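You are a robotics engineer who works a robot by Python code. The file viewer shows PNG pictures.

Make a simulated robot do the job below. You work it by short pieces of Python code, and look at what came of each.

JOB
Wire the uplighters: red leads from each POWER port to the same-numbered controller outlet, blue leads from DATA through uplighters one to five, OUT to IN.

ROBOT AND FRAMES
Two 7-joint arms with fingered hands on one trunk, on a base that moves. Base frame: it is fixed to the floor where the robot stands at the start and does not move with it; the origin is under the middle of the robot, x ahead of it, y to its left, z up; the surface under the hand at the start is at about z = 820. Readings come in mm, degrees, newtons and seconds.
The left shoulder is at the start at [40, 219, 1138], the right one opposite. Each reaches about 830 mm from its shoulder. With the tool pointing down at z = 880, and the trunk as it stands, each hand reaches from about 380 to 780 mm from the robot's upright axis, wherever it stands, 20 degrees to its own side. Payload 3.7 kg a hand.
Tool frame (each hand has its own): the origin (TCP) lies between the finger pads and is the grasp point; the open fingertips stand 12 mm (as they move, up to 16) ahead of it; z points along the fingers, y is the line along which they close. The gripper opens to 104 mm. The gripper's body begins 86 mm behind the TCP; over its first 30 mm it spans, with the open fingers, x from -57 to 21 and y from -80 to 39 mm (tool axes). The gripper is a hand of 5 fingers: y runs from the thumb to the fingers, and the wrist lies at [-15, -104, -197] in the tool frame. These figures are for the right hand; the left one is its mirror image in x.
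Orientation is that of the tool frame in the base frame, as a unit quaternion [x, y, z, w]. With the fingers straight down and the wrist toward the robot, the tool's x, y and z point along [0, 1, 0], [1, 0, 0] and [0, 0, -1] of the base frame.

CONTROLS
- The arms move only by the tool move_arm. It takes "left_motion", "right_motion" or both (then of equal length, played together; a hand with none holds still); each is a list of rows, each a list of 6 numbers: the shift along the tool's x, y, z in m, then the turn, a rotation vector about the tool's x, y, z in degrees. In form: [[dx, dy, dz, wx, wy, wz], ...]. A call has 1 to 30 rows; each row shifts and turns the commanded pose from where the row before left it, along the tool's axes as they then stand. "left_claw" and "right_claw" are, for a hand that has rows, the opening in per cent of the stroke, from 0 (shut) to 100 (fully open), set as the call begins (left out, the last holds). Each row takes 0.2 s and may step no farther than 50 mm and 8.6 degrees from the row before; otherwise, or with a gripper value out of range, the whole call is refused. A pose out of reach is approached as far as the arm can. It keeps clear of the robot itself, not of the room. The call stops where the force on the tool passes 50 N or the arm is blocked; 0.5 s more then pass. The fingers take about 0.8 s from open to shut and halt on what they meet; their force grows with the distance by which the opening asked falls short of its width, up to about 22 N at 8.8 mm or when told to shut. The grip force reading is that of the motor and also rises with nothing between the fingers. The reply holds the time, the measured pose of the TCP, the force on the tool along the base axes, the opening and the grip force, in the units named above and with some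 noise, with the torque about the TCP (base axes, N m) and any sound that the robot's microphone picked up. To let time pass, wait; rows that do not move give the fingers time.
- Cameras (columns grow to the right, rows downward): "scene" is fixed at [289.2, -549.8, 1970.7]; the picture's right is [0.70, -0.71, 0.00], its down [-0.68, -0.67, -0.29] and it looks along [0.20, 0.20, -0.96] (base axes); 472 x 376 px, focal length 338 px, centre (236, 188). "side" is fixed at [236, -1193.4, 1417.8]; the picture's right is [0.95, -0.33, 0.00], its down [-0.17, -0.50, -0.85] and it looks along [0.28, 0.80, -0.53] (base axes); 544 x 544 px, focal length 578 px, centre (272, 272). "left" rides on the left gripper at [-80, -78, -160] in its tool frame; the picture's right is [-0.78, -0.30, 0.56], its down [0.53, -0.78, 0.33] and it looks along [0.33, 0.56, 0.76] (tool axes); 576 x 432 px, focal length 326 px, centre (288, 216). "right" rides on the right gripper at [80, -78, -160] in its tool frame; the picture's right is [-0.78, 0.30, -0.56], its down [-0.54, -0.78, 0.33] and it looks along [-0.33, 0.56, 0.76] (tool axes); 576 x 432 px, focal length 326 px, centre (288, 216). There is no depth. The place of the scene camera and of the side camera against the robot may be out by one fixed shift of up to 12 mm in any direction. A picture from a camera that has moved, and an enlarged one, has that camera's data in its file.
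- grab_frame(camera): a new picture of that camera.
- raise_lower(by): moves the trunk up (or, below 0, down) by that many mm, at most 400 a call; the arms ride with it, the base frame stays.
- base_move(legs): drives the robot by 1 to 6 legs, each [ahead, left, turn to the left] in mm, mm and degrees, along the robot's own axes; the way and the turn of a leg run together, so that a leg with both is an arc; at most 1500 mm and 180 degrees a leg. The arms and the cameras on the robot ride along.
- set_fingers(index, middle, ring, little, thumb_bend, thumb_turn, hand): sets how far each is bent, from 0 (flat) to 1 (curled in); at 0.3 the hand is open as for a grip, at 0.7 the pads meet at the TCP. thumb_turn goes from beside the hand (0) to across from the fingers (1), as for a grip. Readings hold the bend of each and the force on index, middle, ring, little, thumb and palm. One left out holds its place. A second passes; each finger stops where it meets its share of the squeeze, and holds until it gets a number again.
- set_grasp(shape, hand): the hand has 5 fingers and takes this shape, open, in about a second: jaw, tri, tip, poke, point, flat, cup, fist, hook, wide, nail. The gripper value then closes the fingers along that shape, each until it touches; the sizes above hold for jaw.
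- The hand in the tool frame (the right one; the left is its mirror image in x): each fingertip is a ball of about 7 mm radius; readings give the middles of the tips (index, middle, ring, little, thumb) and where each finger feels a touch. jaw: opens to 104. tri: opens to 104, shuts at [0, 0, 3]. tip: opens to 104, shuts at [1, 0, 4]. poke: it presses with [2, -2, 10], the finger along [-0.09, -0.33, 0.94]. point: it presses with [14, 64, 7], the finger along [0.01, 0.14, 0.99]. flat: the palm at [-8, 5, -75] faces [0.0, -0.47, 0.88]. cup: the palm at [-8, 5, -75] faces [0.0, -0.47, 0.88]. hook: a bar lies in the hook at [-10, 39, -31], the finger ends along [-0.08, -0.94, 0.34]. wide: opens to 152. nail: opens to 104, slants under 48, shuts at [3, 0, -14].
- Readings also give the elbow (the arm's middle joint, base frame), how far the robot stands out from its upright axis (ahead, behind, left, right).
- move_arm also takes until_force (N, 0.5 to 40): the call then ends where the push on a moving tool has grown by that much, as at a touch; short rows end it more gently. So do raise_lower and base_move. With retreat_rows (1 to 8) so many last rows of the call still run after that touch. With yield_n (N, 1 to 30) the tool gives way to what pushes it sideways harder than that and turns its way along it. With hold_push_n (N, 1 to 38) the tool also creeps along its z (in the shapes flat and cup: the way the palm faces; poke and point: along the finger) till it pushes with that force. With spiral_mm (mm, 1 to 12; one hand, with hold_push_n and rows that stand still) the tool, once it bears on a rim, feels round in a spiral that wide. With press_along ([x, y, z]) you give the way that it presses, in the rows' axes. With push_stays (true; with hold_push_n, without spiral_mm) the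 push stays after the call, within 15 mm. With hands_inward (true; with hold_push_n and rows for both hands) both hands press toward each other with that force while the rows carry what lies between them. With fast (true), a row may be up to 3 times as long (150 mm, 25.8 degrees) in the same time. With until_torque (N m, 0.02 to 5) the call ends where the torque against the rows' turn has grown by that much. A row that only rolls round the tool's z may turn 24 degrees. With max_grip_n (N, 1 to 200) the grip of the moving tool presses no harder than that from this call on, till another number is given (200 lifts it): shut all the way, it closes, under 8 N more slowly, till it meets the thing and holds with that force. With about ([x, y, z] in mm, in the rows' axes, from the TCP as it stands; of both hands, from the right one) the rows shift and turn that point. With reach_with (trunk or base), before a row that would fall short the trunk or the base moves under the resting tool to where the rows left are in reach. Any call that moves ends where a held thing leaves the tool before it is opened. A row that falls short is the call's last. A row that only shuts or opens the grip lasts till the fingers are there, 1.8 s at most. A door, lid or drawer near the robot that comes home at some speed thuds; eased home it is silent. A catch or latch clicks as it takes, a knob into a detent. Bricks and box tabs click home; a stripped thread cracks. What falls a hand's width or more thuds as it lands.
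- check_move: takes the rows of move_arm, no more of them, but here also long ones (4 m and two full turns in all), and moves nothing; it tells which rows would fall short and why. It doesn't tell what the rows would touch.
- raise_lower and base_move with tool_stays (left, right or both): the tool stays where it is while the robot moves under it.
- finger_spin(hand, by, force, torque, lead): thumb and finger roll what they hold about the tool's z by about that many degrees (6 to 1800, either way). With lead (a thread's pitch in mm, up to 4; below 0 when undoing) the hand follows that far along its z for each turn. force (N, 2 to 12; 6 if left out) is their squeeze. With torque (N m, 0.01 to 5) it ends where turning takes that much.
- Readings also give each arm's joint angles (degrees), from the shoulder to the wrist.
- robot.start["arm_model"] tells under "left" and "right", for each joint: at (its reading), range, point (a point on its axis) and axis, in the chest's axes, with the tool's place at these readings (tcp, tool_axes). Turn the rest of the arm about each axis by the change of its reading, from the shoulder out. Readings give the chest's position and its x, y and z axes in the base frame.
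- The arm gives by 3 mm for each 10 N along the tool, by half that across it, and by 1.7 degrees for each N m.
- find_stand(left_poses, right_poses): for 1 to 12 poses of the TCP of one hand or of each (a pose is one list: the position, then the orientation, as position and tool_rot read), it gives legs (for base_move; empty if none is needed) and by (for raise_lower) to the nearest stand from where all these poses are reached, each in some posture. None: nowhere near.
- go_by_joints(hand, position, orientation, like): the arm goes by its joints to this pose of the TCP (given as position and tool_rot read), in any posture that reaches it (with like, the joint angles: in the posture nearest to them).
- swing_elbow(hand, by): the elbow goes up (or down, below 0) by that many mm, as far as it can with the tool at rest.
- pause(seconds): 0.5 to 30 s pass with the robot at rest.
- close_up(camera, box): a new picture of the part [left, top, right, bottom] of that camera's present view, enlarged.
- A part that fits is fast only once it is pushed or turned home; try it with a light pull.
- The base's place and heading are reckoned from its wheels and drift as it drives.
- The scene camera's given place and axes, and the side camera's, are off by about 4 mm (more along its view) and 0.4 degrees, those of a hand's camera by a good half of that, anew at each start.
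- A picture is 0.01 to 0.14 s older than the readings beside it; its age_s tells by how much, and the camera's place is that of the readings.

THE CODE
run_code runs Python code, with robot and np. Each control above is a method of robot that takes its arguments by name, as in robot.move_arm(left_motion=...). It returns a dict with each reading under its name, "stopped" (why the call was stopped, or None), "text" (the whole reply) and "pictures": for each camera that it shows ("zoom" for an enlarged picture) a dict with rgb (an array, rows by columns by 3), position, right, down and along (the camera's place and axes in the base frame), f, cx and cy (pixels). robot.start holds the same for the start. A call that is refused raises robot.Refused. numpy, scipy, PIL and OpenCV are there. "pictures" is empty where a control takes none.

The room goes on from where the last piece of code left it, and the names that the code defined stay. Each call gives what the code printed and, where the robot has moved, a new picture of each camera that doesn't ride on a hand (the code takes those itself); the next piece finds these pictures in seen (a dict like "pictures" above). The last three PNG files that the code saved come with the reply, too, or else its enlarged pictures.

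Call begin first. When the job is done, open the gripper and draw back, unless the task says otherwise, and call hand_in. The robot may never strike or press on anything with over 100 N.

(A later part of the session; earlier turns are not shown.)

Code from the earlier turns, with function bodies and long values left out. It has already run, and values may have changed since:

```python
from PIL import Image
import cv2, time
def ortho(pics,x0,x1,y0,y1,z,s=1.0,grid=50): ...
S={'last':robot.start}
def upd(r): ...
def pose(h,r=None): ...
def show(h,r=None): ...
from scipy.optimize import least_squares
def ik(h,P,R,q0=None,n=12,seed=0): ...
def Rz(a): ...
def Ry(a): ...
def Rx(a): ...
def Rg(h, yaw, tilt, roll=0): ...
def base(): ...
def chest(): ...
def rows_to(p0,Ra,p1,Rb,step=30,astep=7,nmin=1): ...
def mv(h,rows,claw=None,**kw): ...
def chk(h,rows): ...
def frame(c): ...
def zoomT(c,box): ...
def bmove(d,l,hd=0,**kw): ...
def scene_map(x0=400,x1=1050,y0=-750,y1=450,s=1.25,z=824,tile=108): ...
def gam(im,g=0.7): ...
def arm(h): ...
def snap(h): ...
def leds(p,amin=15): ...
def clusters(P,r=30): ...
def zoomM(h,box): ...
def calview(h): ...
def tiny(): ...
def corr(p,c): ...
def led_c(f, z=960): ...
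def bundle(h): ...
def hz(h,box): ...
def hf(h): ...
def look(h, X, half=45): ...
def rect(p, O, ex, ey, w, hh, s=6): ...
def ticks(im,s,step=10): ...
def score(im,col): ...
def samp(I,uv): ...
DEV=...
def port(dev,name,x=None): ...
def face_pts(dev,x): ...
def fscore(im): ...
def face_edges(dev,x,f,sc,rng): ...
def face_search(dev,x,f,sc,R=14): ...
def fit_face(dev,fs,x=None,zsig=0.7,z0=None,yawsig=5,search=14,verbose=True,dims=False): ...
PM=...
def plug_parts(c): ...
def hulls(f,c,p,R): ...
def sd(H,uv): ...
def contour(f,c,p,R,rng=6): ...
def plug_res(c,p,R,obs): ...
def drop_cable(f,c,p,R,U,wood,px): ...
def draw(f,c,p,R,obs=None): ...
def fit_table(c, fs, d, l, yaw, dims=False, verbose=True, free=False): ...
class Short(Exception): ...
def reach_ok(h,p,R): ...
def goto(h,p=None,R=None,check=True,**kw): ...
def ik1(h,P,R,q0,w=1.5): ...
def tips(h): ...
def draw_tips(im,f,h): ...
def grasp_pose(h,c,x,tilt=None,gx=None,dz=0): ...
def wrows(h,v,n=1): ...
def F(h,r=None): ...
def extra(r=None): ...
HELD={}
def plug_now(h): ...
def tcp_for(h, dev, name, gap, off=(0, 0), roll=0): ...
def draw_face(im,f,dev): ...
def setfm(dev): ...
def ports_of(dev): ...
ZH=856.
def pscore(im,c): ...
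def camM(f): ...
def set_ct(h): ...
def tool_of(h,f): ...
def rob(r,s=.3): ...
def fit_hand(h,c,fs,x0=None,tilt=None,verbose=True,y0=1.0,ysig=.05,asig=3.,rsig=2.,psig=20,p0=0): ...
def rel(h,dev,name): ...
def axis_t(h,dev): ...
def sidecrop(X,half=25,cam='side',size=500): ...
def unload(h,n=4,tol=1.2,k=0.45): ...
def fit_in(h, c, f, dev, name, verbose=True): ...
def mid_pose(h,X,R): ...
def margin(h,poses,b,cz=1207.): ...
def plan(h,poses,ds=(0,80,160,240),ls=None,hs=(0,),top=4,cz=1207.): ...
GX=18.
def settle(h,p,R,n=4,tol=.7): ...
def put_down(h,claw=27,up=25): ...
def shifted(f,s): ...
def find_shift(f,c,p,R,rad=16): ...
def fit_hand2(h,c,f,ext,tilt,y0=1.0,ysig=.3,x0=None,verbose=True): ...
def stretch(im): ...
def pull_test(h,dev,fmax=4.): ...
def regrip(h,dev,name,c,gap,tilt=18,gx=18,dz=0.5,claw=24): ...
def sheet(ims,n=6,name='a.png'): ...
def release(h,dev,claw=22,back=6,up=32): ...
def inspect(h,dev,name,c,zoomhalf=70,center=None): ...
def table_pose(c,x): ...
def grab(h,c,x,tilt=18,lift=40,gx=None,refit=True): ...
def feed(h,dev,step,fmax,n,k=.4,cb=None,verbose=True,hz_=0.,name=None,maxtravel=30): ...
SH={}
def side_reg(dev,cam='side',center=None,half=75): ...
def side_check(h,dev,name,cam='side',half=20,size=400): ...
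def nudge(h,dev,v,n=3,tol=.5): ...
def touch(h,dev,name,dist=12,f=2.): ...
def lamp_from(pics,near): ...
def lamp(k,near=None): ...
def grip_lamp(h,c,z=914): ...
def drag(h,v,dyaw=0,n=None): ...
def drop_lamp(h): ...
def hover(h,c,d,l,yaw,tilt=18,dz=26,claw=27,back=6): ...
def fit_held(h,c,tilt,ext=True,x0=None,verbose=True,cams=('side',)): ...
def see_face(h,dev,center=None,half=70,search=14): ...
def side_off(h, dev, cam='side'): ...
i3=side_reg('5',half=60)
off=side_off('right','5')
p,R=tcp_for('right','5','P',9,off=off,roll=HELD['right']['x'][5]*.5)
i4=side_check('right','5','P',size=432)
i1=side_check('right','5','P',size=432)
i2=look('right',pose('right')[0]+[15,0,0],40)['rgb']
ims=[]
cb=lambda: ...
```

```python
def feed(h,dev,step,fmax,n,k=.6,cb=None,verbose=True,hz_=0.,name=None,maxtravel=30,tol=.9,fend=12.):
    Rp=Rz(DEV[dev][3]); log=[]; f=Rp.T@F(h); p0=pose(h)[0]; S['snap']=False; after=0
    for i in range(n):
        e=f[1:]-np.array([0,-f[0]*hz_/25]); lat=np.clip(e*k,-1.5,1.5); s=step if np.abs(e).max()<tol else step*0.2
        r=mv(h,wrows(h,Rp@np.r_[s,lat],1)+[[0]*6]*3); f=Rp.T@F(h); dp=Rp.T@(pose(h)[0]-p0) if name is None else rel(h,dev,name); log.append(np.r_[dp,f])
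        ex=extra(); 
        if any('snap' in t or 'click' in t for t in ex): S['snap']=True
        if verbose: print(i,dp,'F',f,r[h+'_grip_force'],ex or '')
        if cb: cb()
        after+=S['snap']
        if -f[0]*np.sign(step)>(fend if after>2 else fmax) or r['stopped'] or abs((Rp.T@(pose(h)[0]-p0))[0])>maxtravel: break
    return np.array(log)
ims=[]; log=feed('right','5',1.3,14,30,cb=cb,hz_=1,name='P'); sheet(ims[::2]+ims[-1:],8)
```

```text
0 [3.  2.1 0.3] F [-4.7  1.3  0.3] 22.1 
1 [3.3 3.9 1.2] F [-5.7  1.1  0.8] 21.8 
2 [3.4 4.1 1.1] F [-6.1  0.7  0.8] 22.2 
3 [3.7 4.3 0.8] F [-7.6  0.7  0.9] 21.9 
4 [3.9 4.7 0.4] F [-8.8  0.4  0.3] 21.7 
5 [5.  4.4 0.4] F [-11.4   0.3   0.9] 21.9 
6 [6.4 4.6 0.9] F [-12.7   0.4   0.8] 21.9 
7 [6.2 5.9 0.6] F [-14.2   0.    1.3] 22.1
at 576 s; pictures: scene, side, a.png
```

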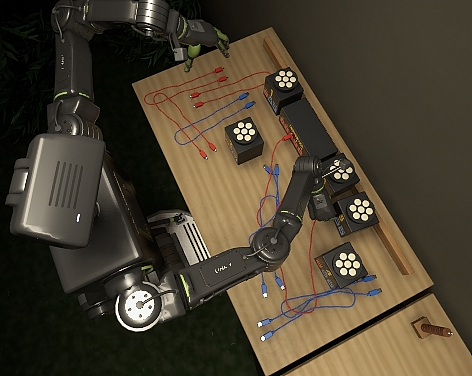

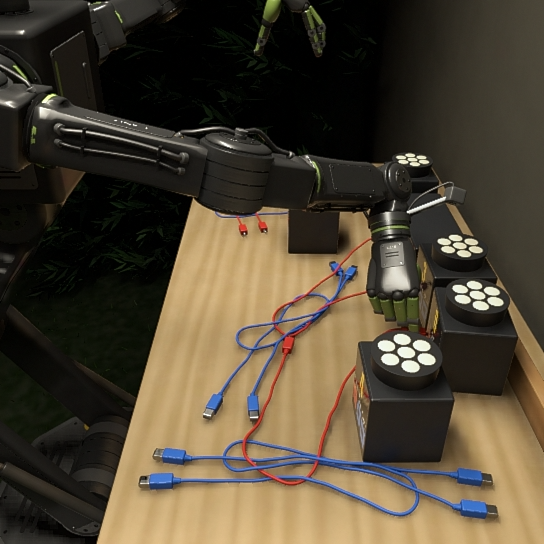

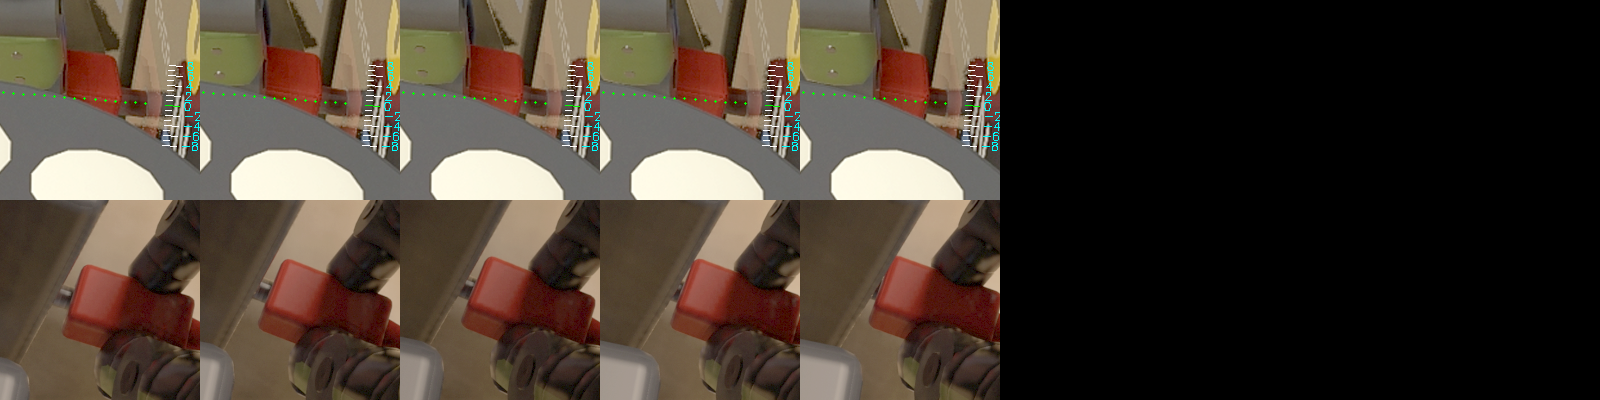

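```python
def heard(): return any('snap' in t or 'click' in t for t in extra())
def wiggle(h,dev,fpush=13.5,amp=1.8,cycles=1,name=None,cb=None):
    Rp=Rz(DEV[dev][3]); prev=np.zeros(2)
    for c in range(cycles):
        for q in [(0,-1),(1,-.5),(1,.5),(0,1),(-1,.5),(-1,-.5),(0,0)]:
            q=np.array(q)*amp*(1+.5*c); f=Rp.T@F(h); s=np.clip((fpush+f[0])*.45,-1,1.5)
            r=mv(h,wrows(h,Rp@np.r_[s,q-prev],2)+[[0]*6]*2); prev=q; print(q,rel(h,dev,name) if name else pose(h)[0],Rp.T@F(h),extra() or '')
            if cb: cb()
            if heard(): S['snap']=True; return True
    return False
ims=[]; print(wiggle('right','5',name='P',cb=cb)); sheet(ims,8)
```

```text
[ 0.  -1.8] [6.2 6.2 0.4] [-14.    0.1   1.9] 
[ 1.8 -0.9] [7.1 5.5 0. ] [-12.9  -1.    1.3] 
[1.8 0.9] [6.9 5.7 0.4] [-11.5  -1.6  -1.2] 
[0.  1.8] [8.  5.  1.4] [-12.3  -0.6  -0.9] 
[-1.8  0.9] [6.4 4.8 1.2] [-11.9   0.9   0.1] 
[-1.8 -0.9] [10.8  4.3 -0.3] [-10.7   1.2   1.5] ['heard: snap']
True
at 582 s; pictures: scene, side, a.png
```

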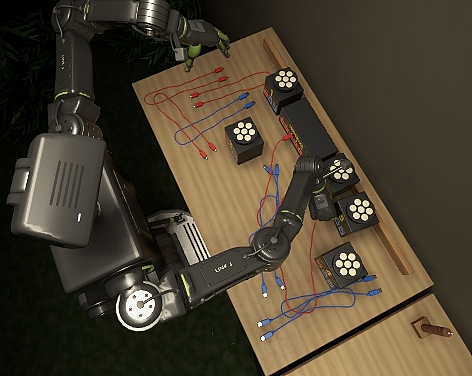

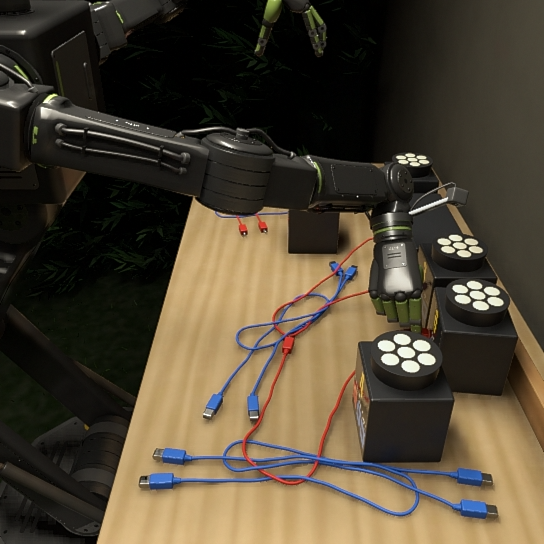

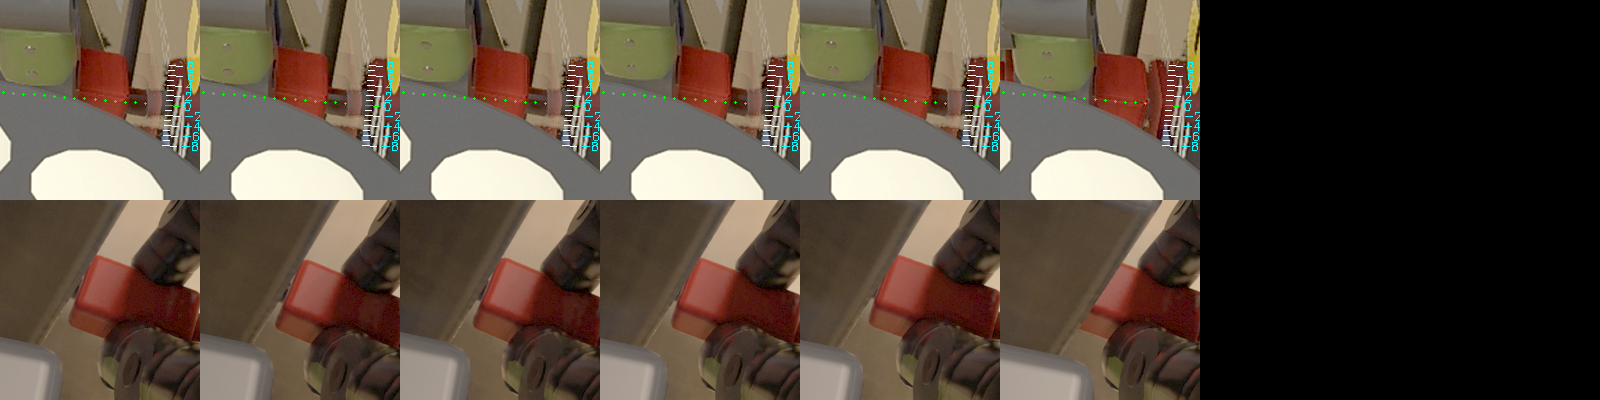

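```python
def finish(h,dev,name,f=12.3):
    l=feed(h,dev,1.2,f,10,hz_=.5,name=name,verbose=False,fend=f); print('finish',l[-1])
def seat(h,dev,name,cb=None,fmax=13.,fpush=13.,cycles=2,hz_=1):
    l=feed(h,dev,1.3,fmax,30,cb=cb,hz_=hz_,name=name,verbose=False); print('feed',len(l),'snap',S['snap']); print(l[::2])
    if not S['snap']:
        if not wiggle(h,dev,fpush,name=name,cb=cb,cycles=cycles): return False
        finish(h,dev,name)
    return True
finish('right','5','P'); release('right','5'); goto('right',[750,-345,900],Rg('right',15,18)); x,g=inspect('right','5','P','r')
goto('right',[660,-350,930],Rg('right',60,18)); f=hf('right')
Image.fromarray(np.hstack([g['rgb'],ortho([f],560,776,-500,-212,828,2,50)])).save('a.png')
```

```text
finish [ 11.3   4.4  -0.2 -13.   -0.7   0.4]
face 5 [850.02, -386.78, 856.14, -7.44] n 81 mad 0.05
in port 5 P gap,l,z,yaw,pitch,roll [1.0, -0.0, 0.0, -0.6, 0.0, 1.1] n 72 mad 0.14
at 596 s; pictures: scene, side, a.png
```

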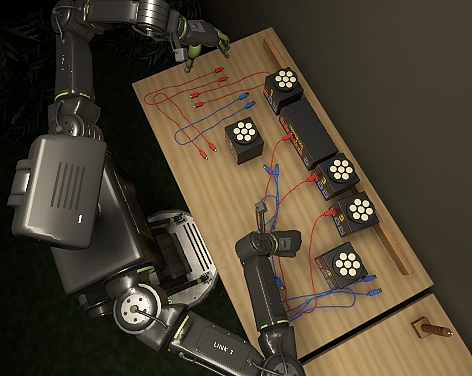

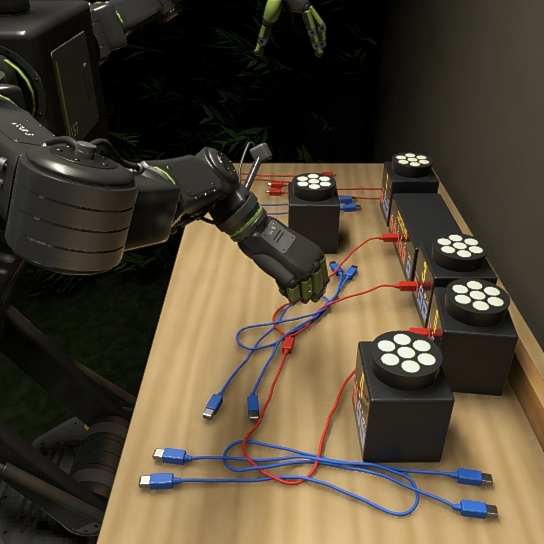

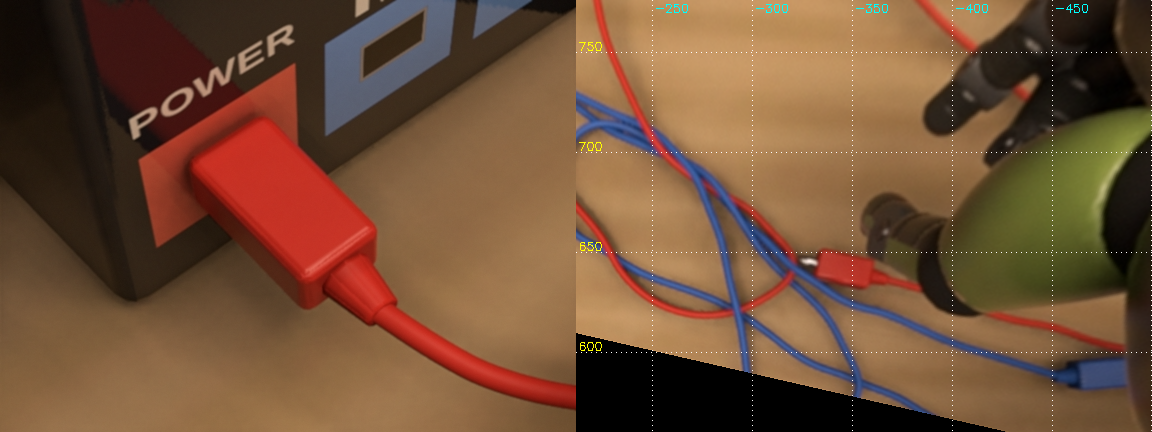

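```python
goto('right',[660,-350,990]); bmove(225,20,0)
goto('right',[740,-160,960],Rg('right',62,18)); f=look('right',[755,-125,826],70)
x,(pp,RR)=fit_table('b',[f],765,-127,62)
Image.fromarray(np.hstack([draw(f,'b',pp,RR),ortho([f],690,834,-220,-28,828,3,20)])).save('a.png')
```

```text
base [221.   21.8   0.4] None
plug b [762.17, -130.4, 63.78, -0.01, 0.0, 0.0] n 174 mad 0.07
at 600 s; pictures: scene, side, a.png
```

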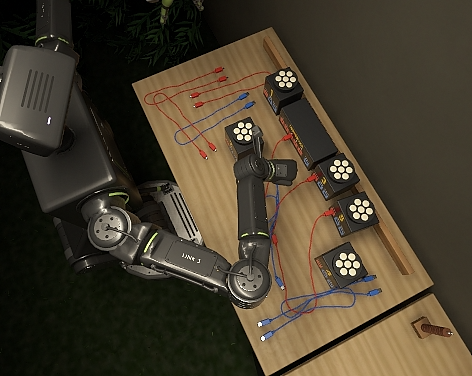

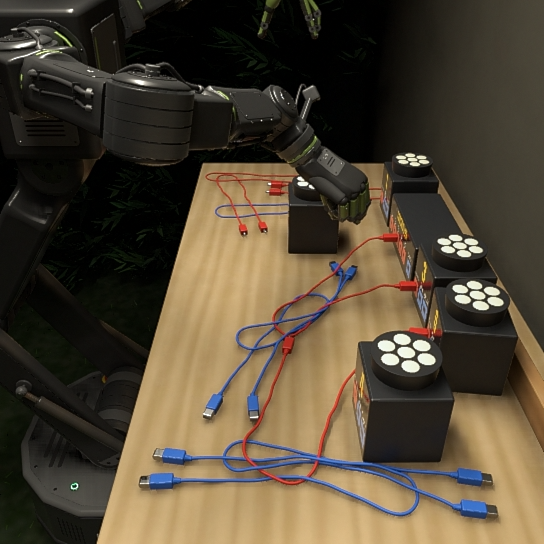

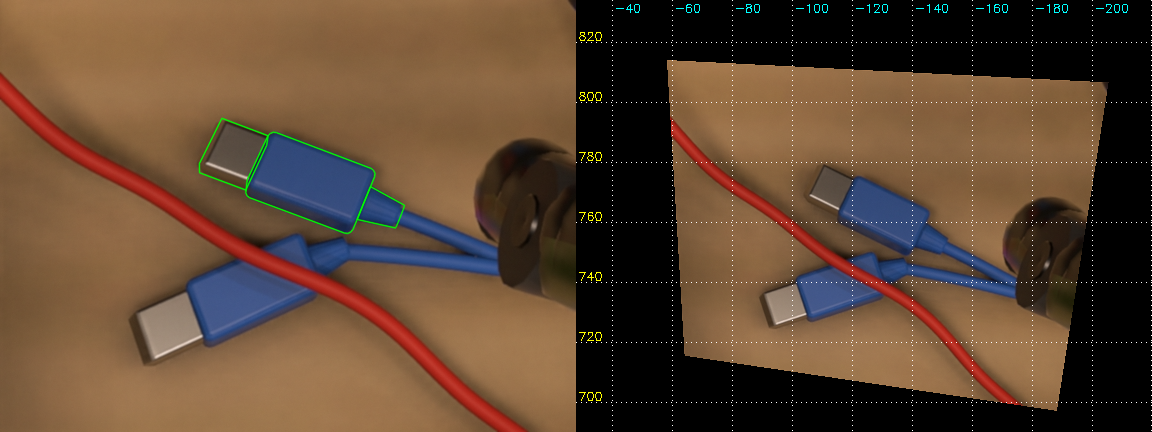

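```python
def slide_plug(h,c,x,v,dyaw=0,gx=10,tilt=18,claw=3,f=3.):
    p,R=grasp_pose(h,c,x,tilt,gx,dz=24); goto(h,p+[0,0,30],R,claw=claw); settle(h,p,R,n=2,tol=1)
    r=mv(h,wrows(h,[0,0,-22],22),until_force=2.); r=mv(h,wrows(h,[0,0,-1])+[[0]*6]*2); print('on top',(pose(h)[0]+pose(h)[1]@[0,0,3.6]),F(h))
    p,R=pose(h); dn=list(map(float,R.T@[0,0,-1])); rows=rows_to(p,R,p+np.r_[v,0],Rz(dyaw)@R,3,3)
    if dyaw==0: r=mv(h,rows,hold_push_n=f,press_along=dn)
    else: r=mv(h,rows)
    print(F(h),extra()); mv(h,wrows(h,[0,0,25],4))
slide_plug('right','b',x,[24,-6],gx=11)
r=mv('right',[[0]*6]*4,claw=27); f=look('right',[770,-130,826],70)
x,(pp,RR)=fit_table('b',[f],784,-135,50)
Image.fromarray(np.hstack([draw(f,'b',pp,RR),ortho([f],690,834,-220,-28,828,3,20)])).save('a.png')
```

```text
on top [ 764.1 -126.4  839.3] [-0.2 -0.4  1.7]
[-1.5 -0.1  1.1] []
plug b [787.87, -139.98, 49.66, -0.03, 0.0, 0.0] n 143 mad 0.12
at 612 s; pictures: scene, side, a.png
```

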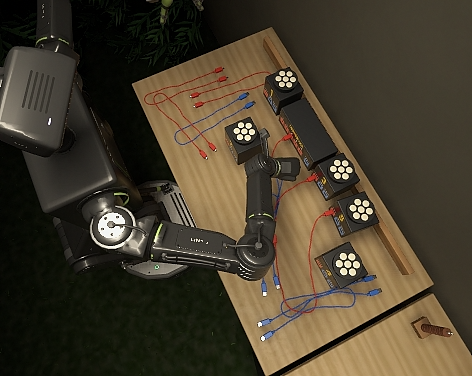

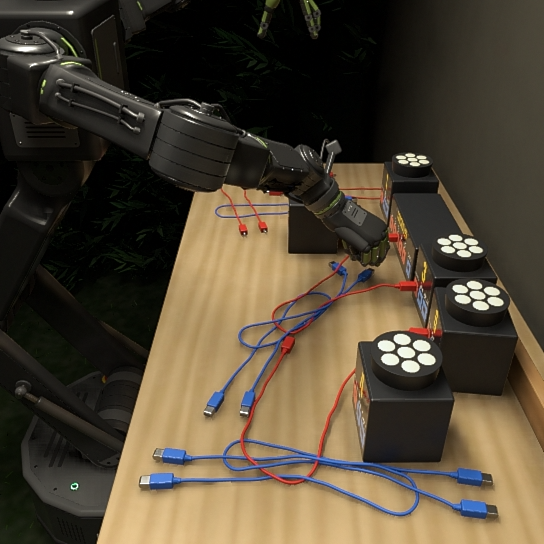

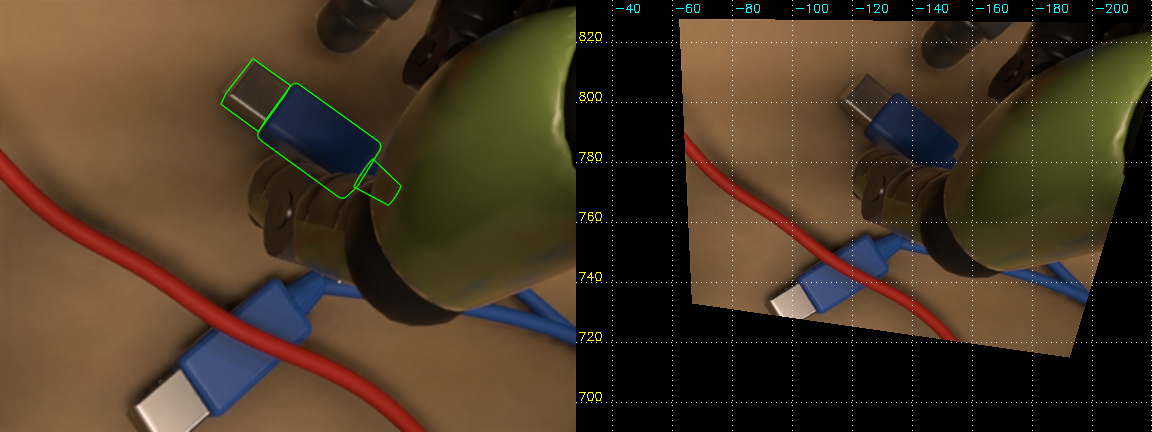

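```python
im2=grab('right','b',x)
goto('right',[765,-150,890],Rg('right',25,18)); i1=see_face('right','C',port('C','5')+[0,-10,0],75)
goto('right',[775,-155,885],Rg('right',0,18)); i2=fit_held('right','b',18); i3=side_reg('C',center=port('C','4')); off=side_off('right','C')
p,R=tcp_for('right','C','DATA',9,off=off); print(settle('right',p,R)); i4=side_check('right','C','DATA',size=432)
Image.fromarray(np.vstack([np.hstack([gam(i2,.8),i4]),np.hstack([i1,cv2.resize(i3,(432,432)),gam(look('right',pose('right')[0]+[15,0,0],45)['rgb'][:,100:388])])])).save('a.png')
```

```text
plug b [787.59, -139.19, 49.48, -0.01, 0.0, 0.0] n 177 mad 0.1
F [-0.  -0.   1.5] mid [ 785.2 -141.7  829.3] err [0.3 0.5]
zg 829.0 width 10.9 9.9 grip 9.3 9.6 []
held [16.2, 1.0, -7.4, 0.6, -0.7, 1.4] n 133 mad 0.12
face C [863.16, -43.01, 855.97, -0.36] n 95 mad 0.09
held [17.1, 4.3, -1.5, 2.1, 6.4, -1.1, 0.1, 3.2] n 257 mad 0.12
reg side C [0.7 4.6] n 121 mad 0.39
side asks [0.6 1.3]
[ 0.2 -0.1 -0.6]
at 628 s; pictures: scene, side, a.png
```

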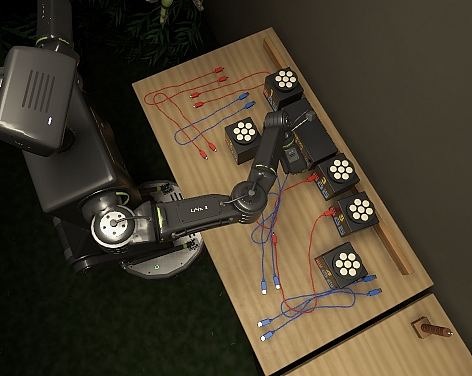

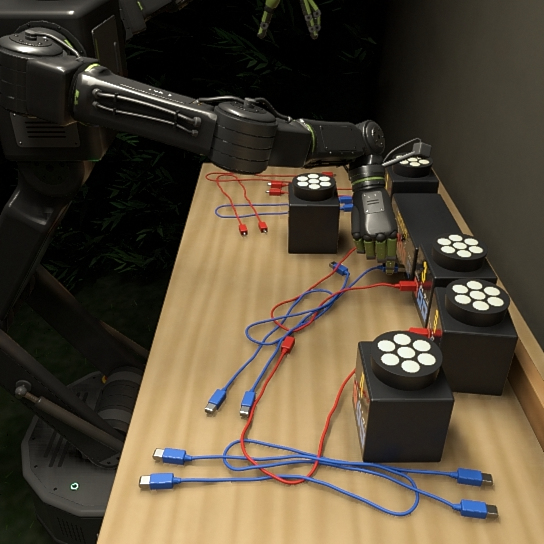

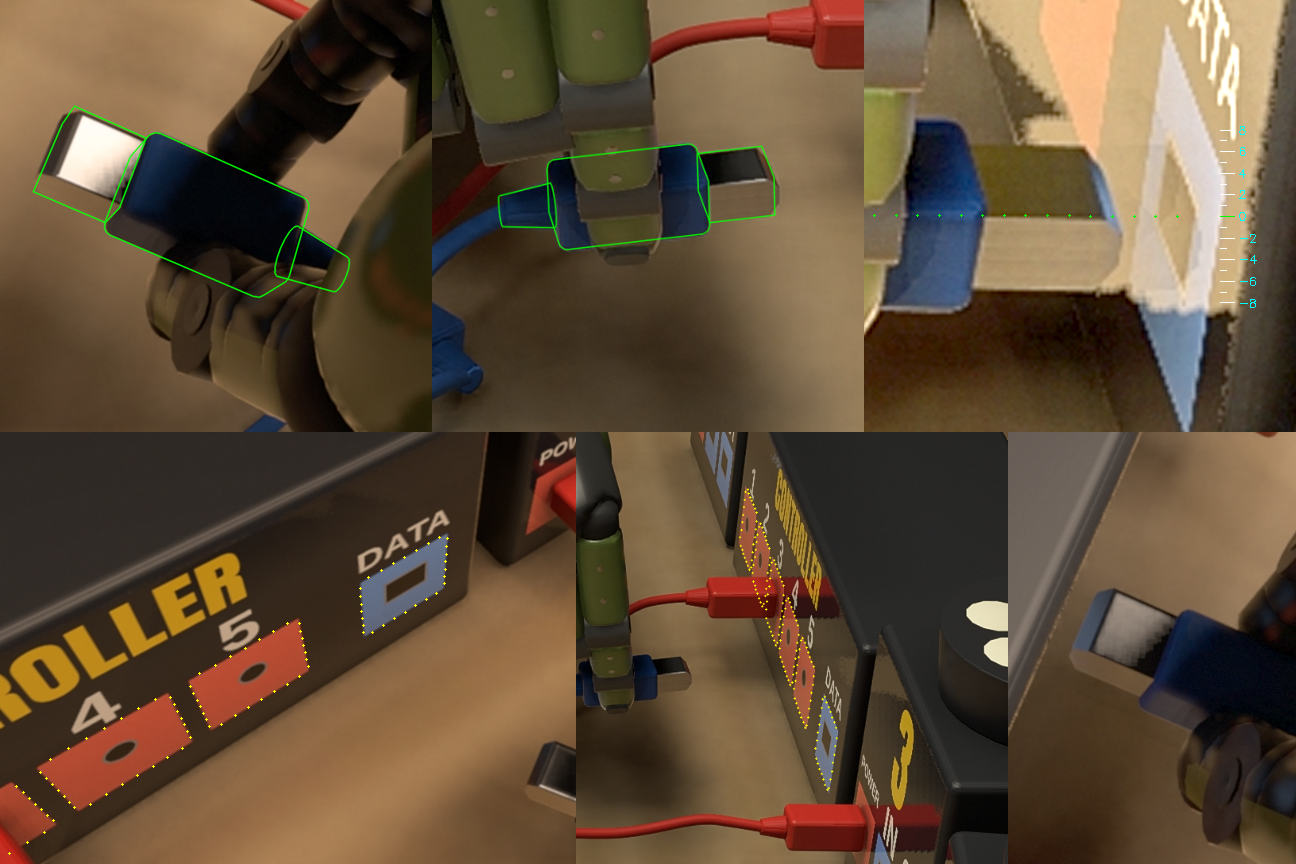

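```python
PM['b'].update(L=27.5,W=14.2,H=12.1,nl=12.)
def mkcb(h,dev,name):
    def cb(): ims.append(np.vstack([side_check(h,dev,name,size=200),gam(cv2.resize(look(h,pose(h)[0]+Rz(DEV[dev][3])@[15,0,0],30)['rgb'][:,72:504],(200,200)))]))
    return cb
ims=[]; cb=mkcb('right','C','DATA')
touch('right','C','DATA',16,f=1.5); cb()
log=feed('right','C',1.0,4.5,14,cb=cb,hz_=1,name='DATA'); sheet(ims[-8:],8)
```

```text
touch True rel [-1.4 -2.4  1.7] F [-1.2  0.5 -0.1] 14.3
0 [-1.  -2.6  1.3] F [-2.5  0.1 -0.3] 21.5 
1 [-1.7 -1.5  1.2] F [-3.7  0.5 -0.6] 22.6 
2 [-0.1 -0.9  0.9] F [-6.1 -0.2 -0. ] 22.6
at 636 s; pictures: scene, side, a.png
```

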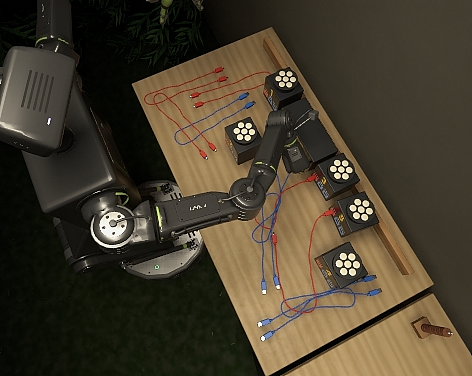

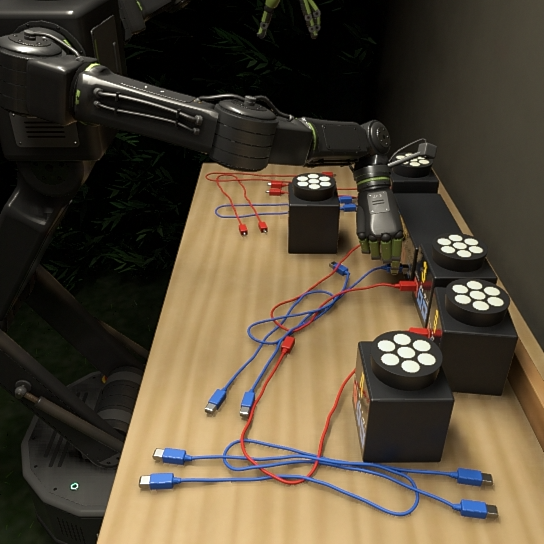

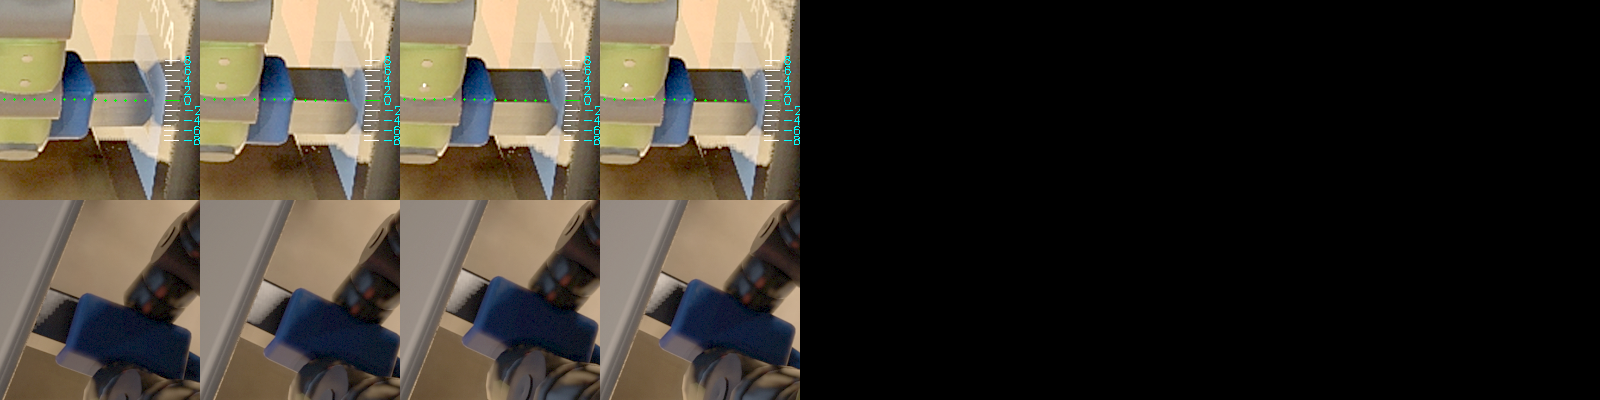

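```python
r=mv('right',wrows('right',[-12,0,0],4),max_grip_n=11); r=mv('right',wrows('right',[-58,0,8],5)+[[0]*6]*3); show('right')
i2=fit_held('right','b',18,x0=HELD['right']['x'])
p,R=tcp_for('right','C','DATA',75,off=(0,8)); settle('right',p,R,n=1)
old=DEV['C'].copy(); i1=see_face('right','C',port('C','DATA')+[0,15,0],55,search=4); i2=fit_held('right','b',18,x0=HELD['right']['x']); i3=side_reg('C',center=port('C','4')); off=side_off('right','C')
p,R=tcp_for('right','C','DATA',8,off=off); print(settle('right',p,R)); i4=side_check('right','C','DATA',size=432)
Image.fromarray(np.hstack([gam(i2,.8),i4,i1[:,72:504]])).save('a.png')
```

```text
right t 641.7 p [ 764.  -159.1  870.4] F [-0.1 -0.3  0.4] w 10.6 g 4.9 ff [4.6, 0.0, 0.1, 0.0, 4.8, 0.0] stop None
held [15.3, 5.1, -1.5, -2.2, 8.2, 0.2, 1.0, 3.8] n 305 mad 0.2
face C [864.02, -42.27, 853.98, -0.15] n 51 mad 0.32
held [14.5, 4.6, -1.5, -5.9, 1.0, -7.5, 11.6, 4.9] n 287 mad 0.28
reg side C [1.3 6.2] n 127 mad 0.2
side asks [0.6 1.2]
[ 0.7  0.4 -0.3]
at 647 s; pictures: scene, side, a.png
```

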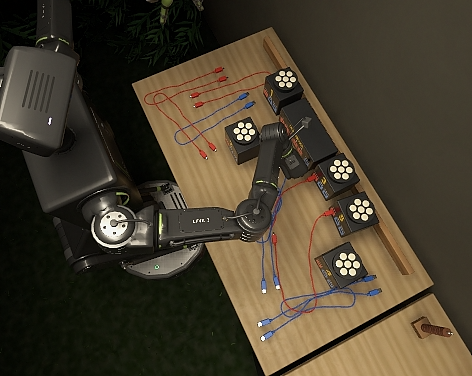

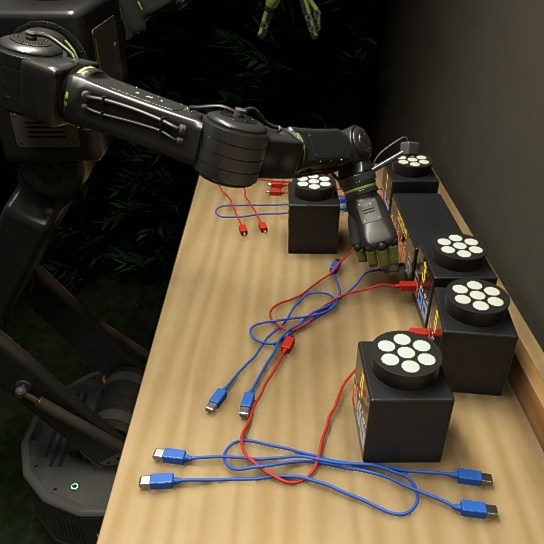

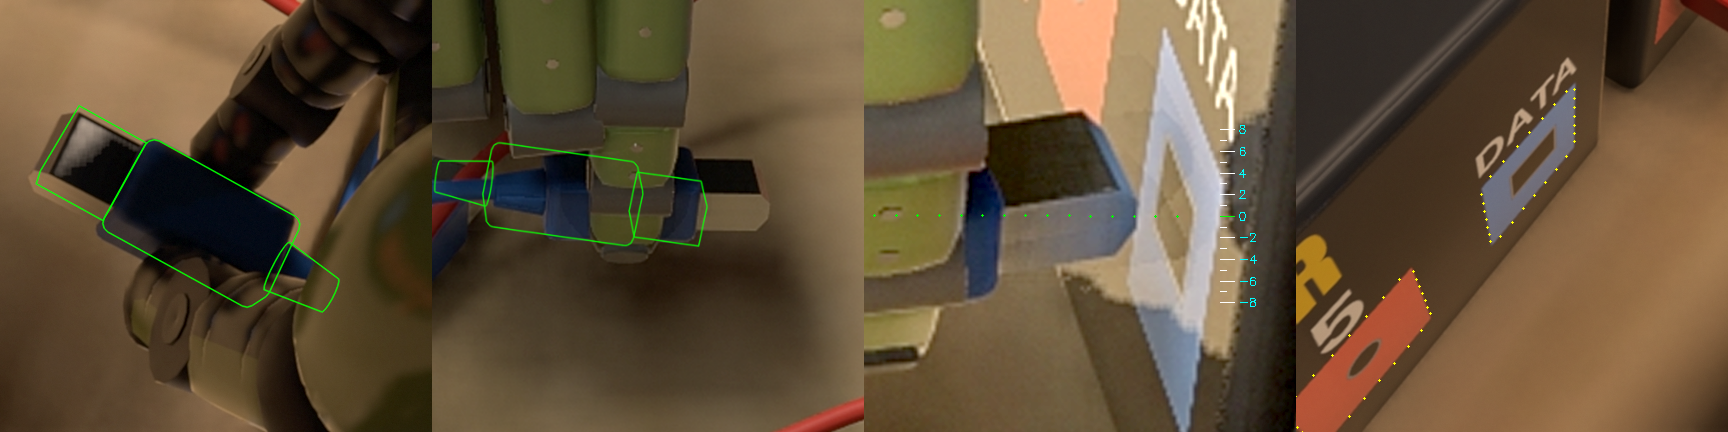

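```python
_fs=find_shift
def find_shift(f,c,p,R,rad=5,c0=(1.,5.)):
    return np.array(c0)+_fs(shifted(f,c0),c,p,R,rad)
r=mv('right',wrows('right',[-12,0,0],4),max_grip_n=200); goto('right',[770,-157,872],Rg('right',0,12)); r=mv('right',[[0]*6]*3); show('right')
i2=fit_held('right','b',18,x0=[15.3,4.5,-1.5,0,7,0]); 
Image.fromarray(gam(i2,.8)).save('a.png')
```

```text
right t 649.7 p [ 769.6 -159.   873.1] F [-0.4 -0.1  0.5] w 11.5 g 9.9 ff [9.6, 0.0, 0.1, 0.0, 9.9, 0.1] stop None
held [15.4, 4.9, -1.5, -0.1, 6.9, -0.4, 0.0, 5.0] n 325 mad 0.19
at 650 s; pictures: scene, side, a.png
```

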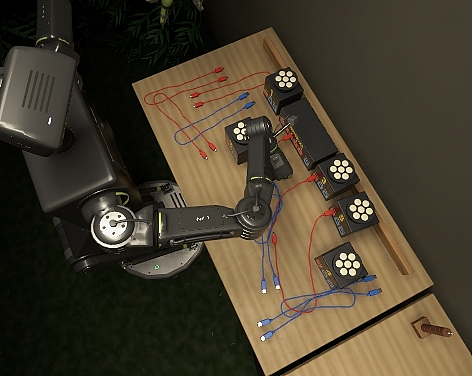

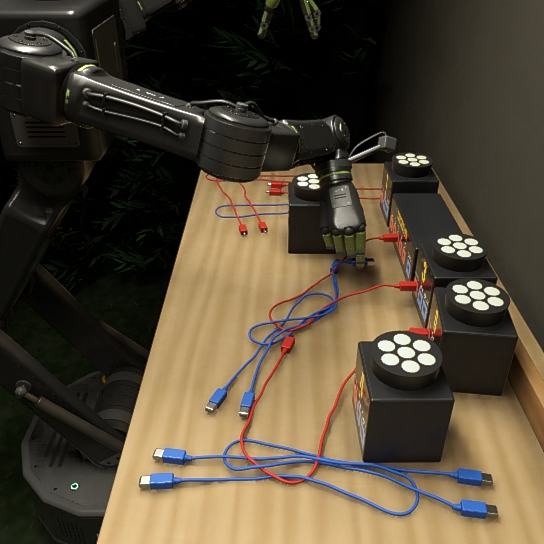

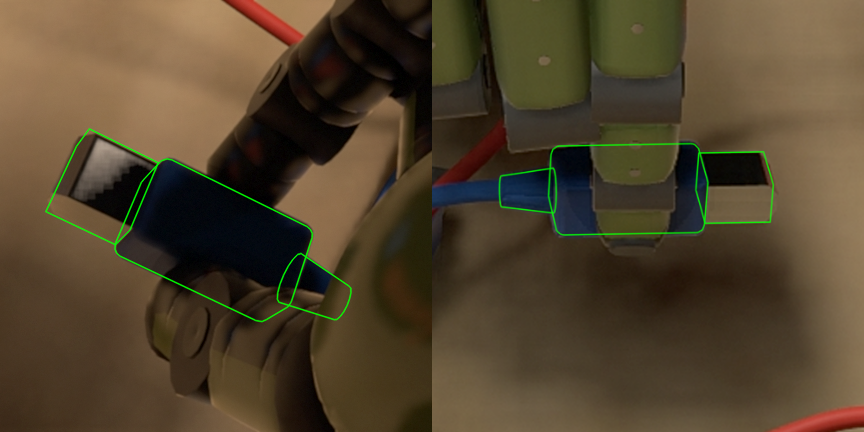

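```python
DEV['C']=old.copy(); i1=see_face('right','C',port('C','5')+[0,-15,0],70,search=3); i3=side_reg('C',center=port('C','4')); off=side_off('right','C')
p,R=tcp_for('right','C','DATA',7,off=off); print(settle('right',p,R)); i4=side_check('right','C','DATA',size=432)
ims=[]; touch('right','C','DATA',14,f=1.2); i5=side_check('right','C','DATA',size=432)
Image.fromarray(np.hstack([i1,i4,i5])).save('a.png')
```

```text
face C [862.24, -41.98, 853.43, -0.2] n 73 mad 0.14
reg side C [-0.6  6.5] n 128 mad 0.15
side asks [0.6 1.3]
[0.5 0.2 0.5]
touch True rel [-0.9 -0.1  0.7] F [-1.6  0.5 -0.3] 9.9
at 655 s; pictures: scene, side, a.png
```

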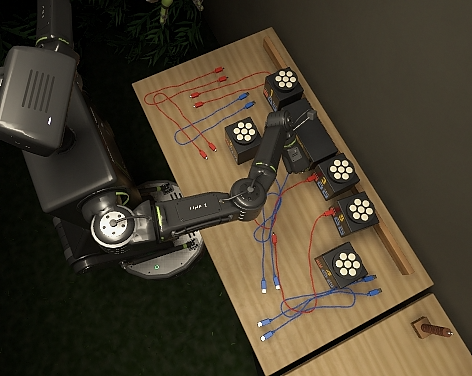

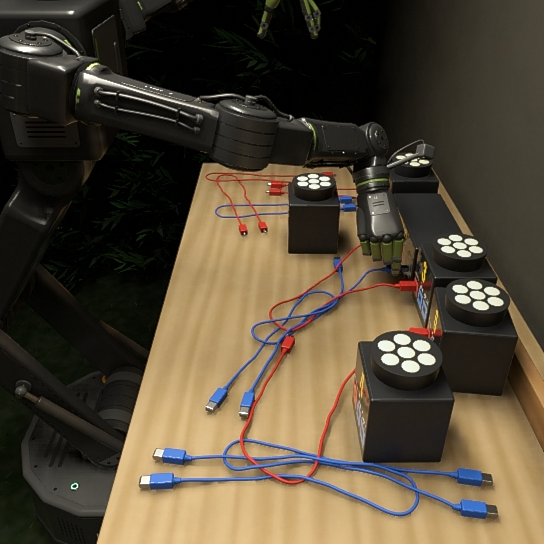

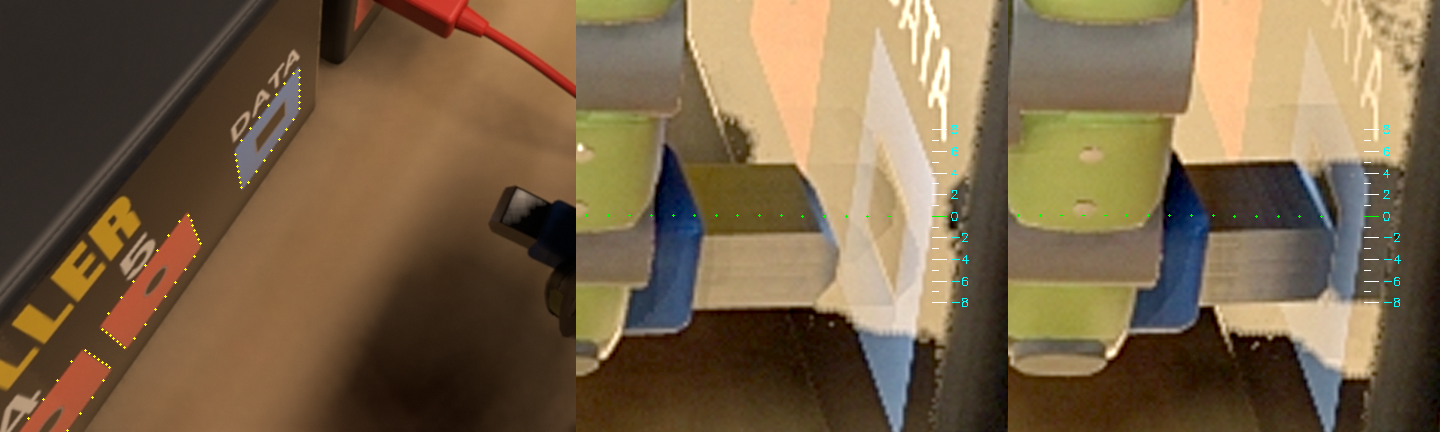

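```python
nudge('right','C',[-3,2.0,1.2]); print(rel('right','C','DATA')); i4=side_check('right','C','DATA',size=432)
touch('right','C','DATA',12,f=1.5); i5=side_check('right','C','DATA',size=432)
Image.fromarray(np.hstack([i4,i5])).save('a.png')
```

```text
[-3.6  2.6  0.9]
touch True rel [1.  2.9 2.5] F [-1.  -1.4 -0.3] 10.0
at 661 s; pictures: scene, side, a.png
```

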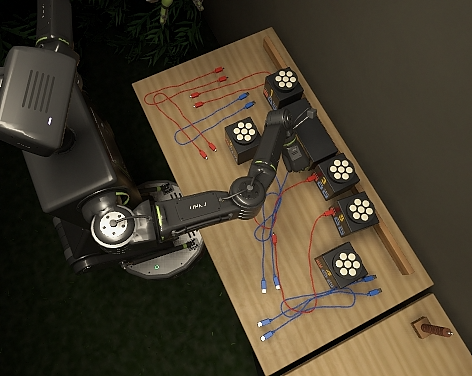

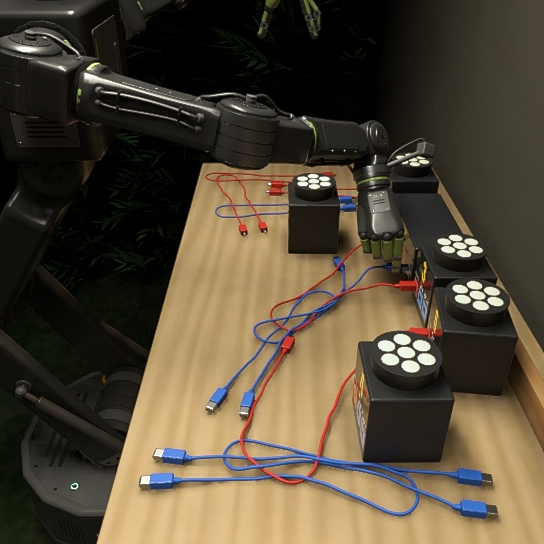

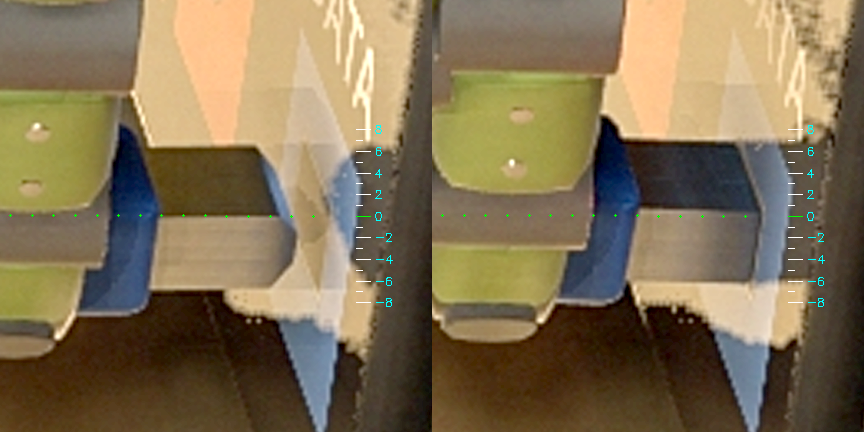

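```python
ims=[]; log=feed('right','C',1.3,14,32,cb=cb,hz_=1,name='DATA'); sheet(ims[::3][:7]+ims[-1:],8)
```

```text
0 [1.3 3.3 3.3] F [-0.7 -0.7 -0.2] 9.4 
1 [2.9 2.  2.3] F [-1.7 -0.5 -0.1] 10.0 
2 [2.9 2.5 2.9] F [-2.1 -0.9 -0.2] 10.8 
3 [3.3 2.  2.2] F [-2.2  0.4  0. ] 22.0 
4 [4.7 2.3 2.2] F [-4.  -0.1  0.5] 21.4 
5 [6.  2.3 1.7] F [-2.8 -0.3  0.3] 21.9 
6 [5.8 1.2 2.3] F [-4.   0.5  0.4] 21.8 
7 [7.3 1.8 2. ] F [-5.2  0.8  0.5] 21.9 
8 [7.8 1.8 2. ] F [-7.3  0.2  0.9] 21.8 
9 [8.8 1.1 1.7] F [-8.   0.8  0.6] 22.6 
10 [8.9 2.  2.3] F [-10.3  -0.1   0.3] 21.9 
11 [10.   1.6  0.9] F [-12.   -0.3   0.9] 21.4 
12 [10.4  1.6  1.2] F [-13.3  -0.    0.5] 22.2 
13 [13.7  2.6  2.1] F [-10.3   0.1   0.7] 21.8 ['heard: snap']
14 [13.9  2.7  2.2] F [-10.3   0.5  -0. ] 21.7 
15 [12.2  2.   1.7] F [-13.5   0.7  -0.1] 21.9
at 676 s; pictures: scene, side, a.png
```

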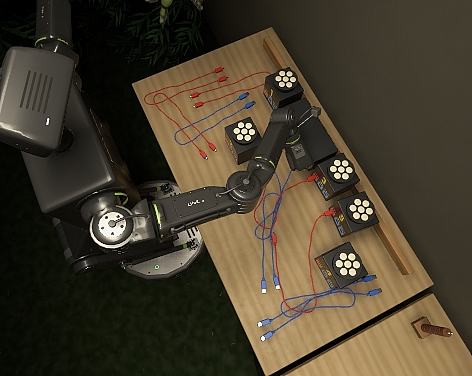

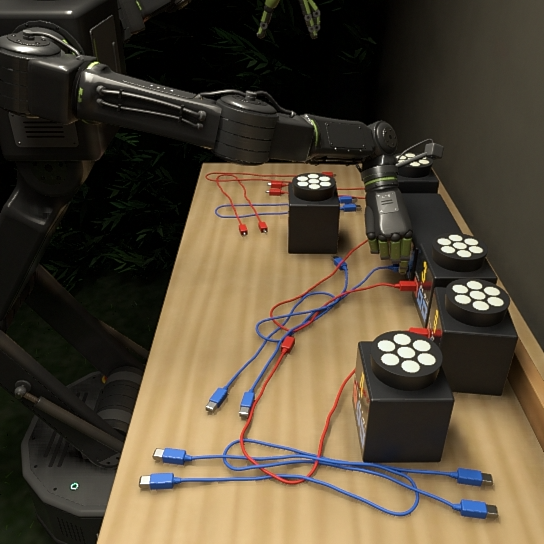

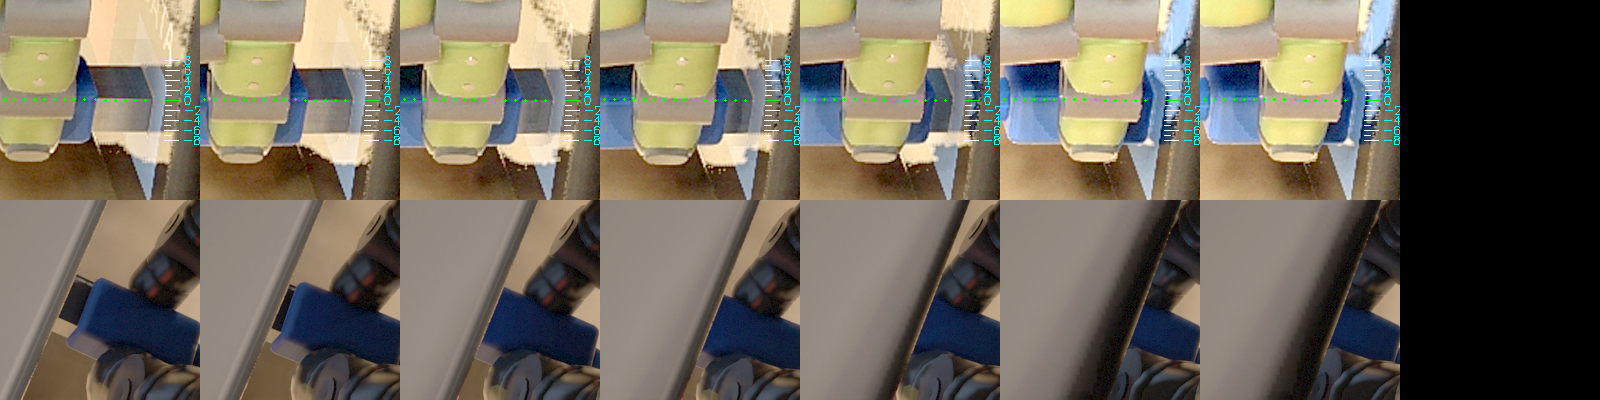

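```python
release('right','C'); goto('right',[765,-150,900],Rg('right',25,18),claw=27); x,g=inspect('right','C','DATA','b',75,port('C','5')+[0,-10,0])
goto('right',[735,-165,950],Rg('right',70,18)); f=look('right',[745,-115,826],75)
Image.fromarray(np.hstack([g['rgb'],ortho([f],680,824,-220,-28,828,3,20),hf('right')['rgb']])).save('a.png')
```

```text
face C [864.08, -42.55, 854.55, -0.26] n 91 mad 0.07
in port C DATA gap,l,z,yaw,pitch,roll [0.2, -0.1, 0.0, 0.0, -0.0, 1.1] n 70 mad 0.22
at 687 s; pictures: scene, side, a.png
```

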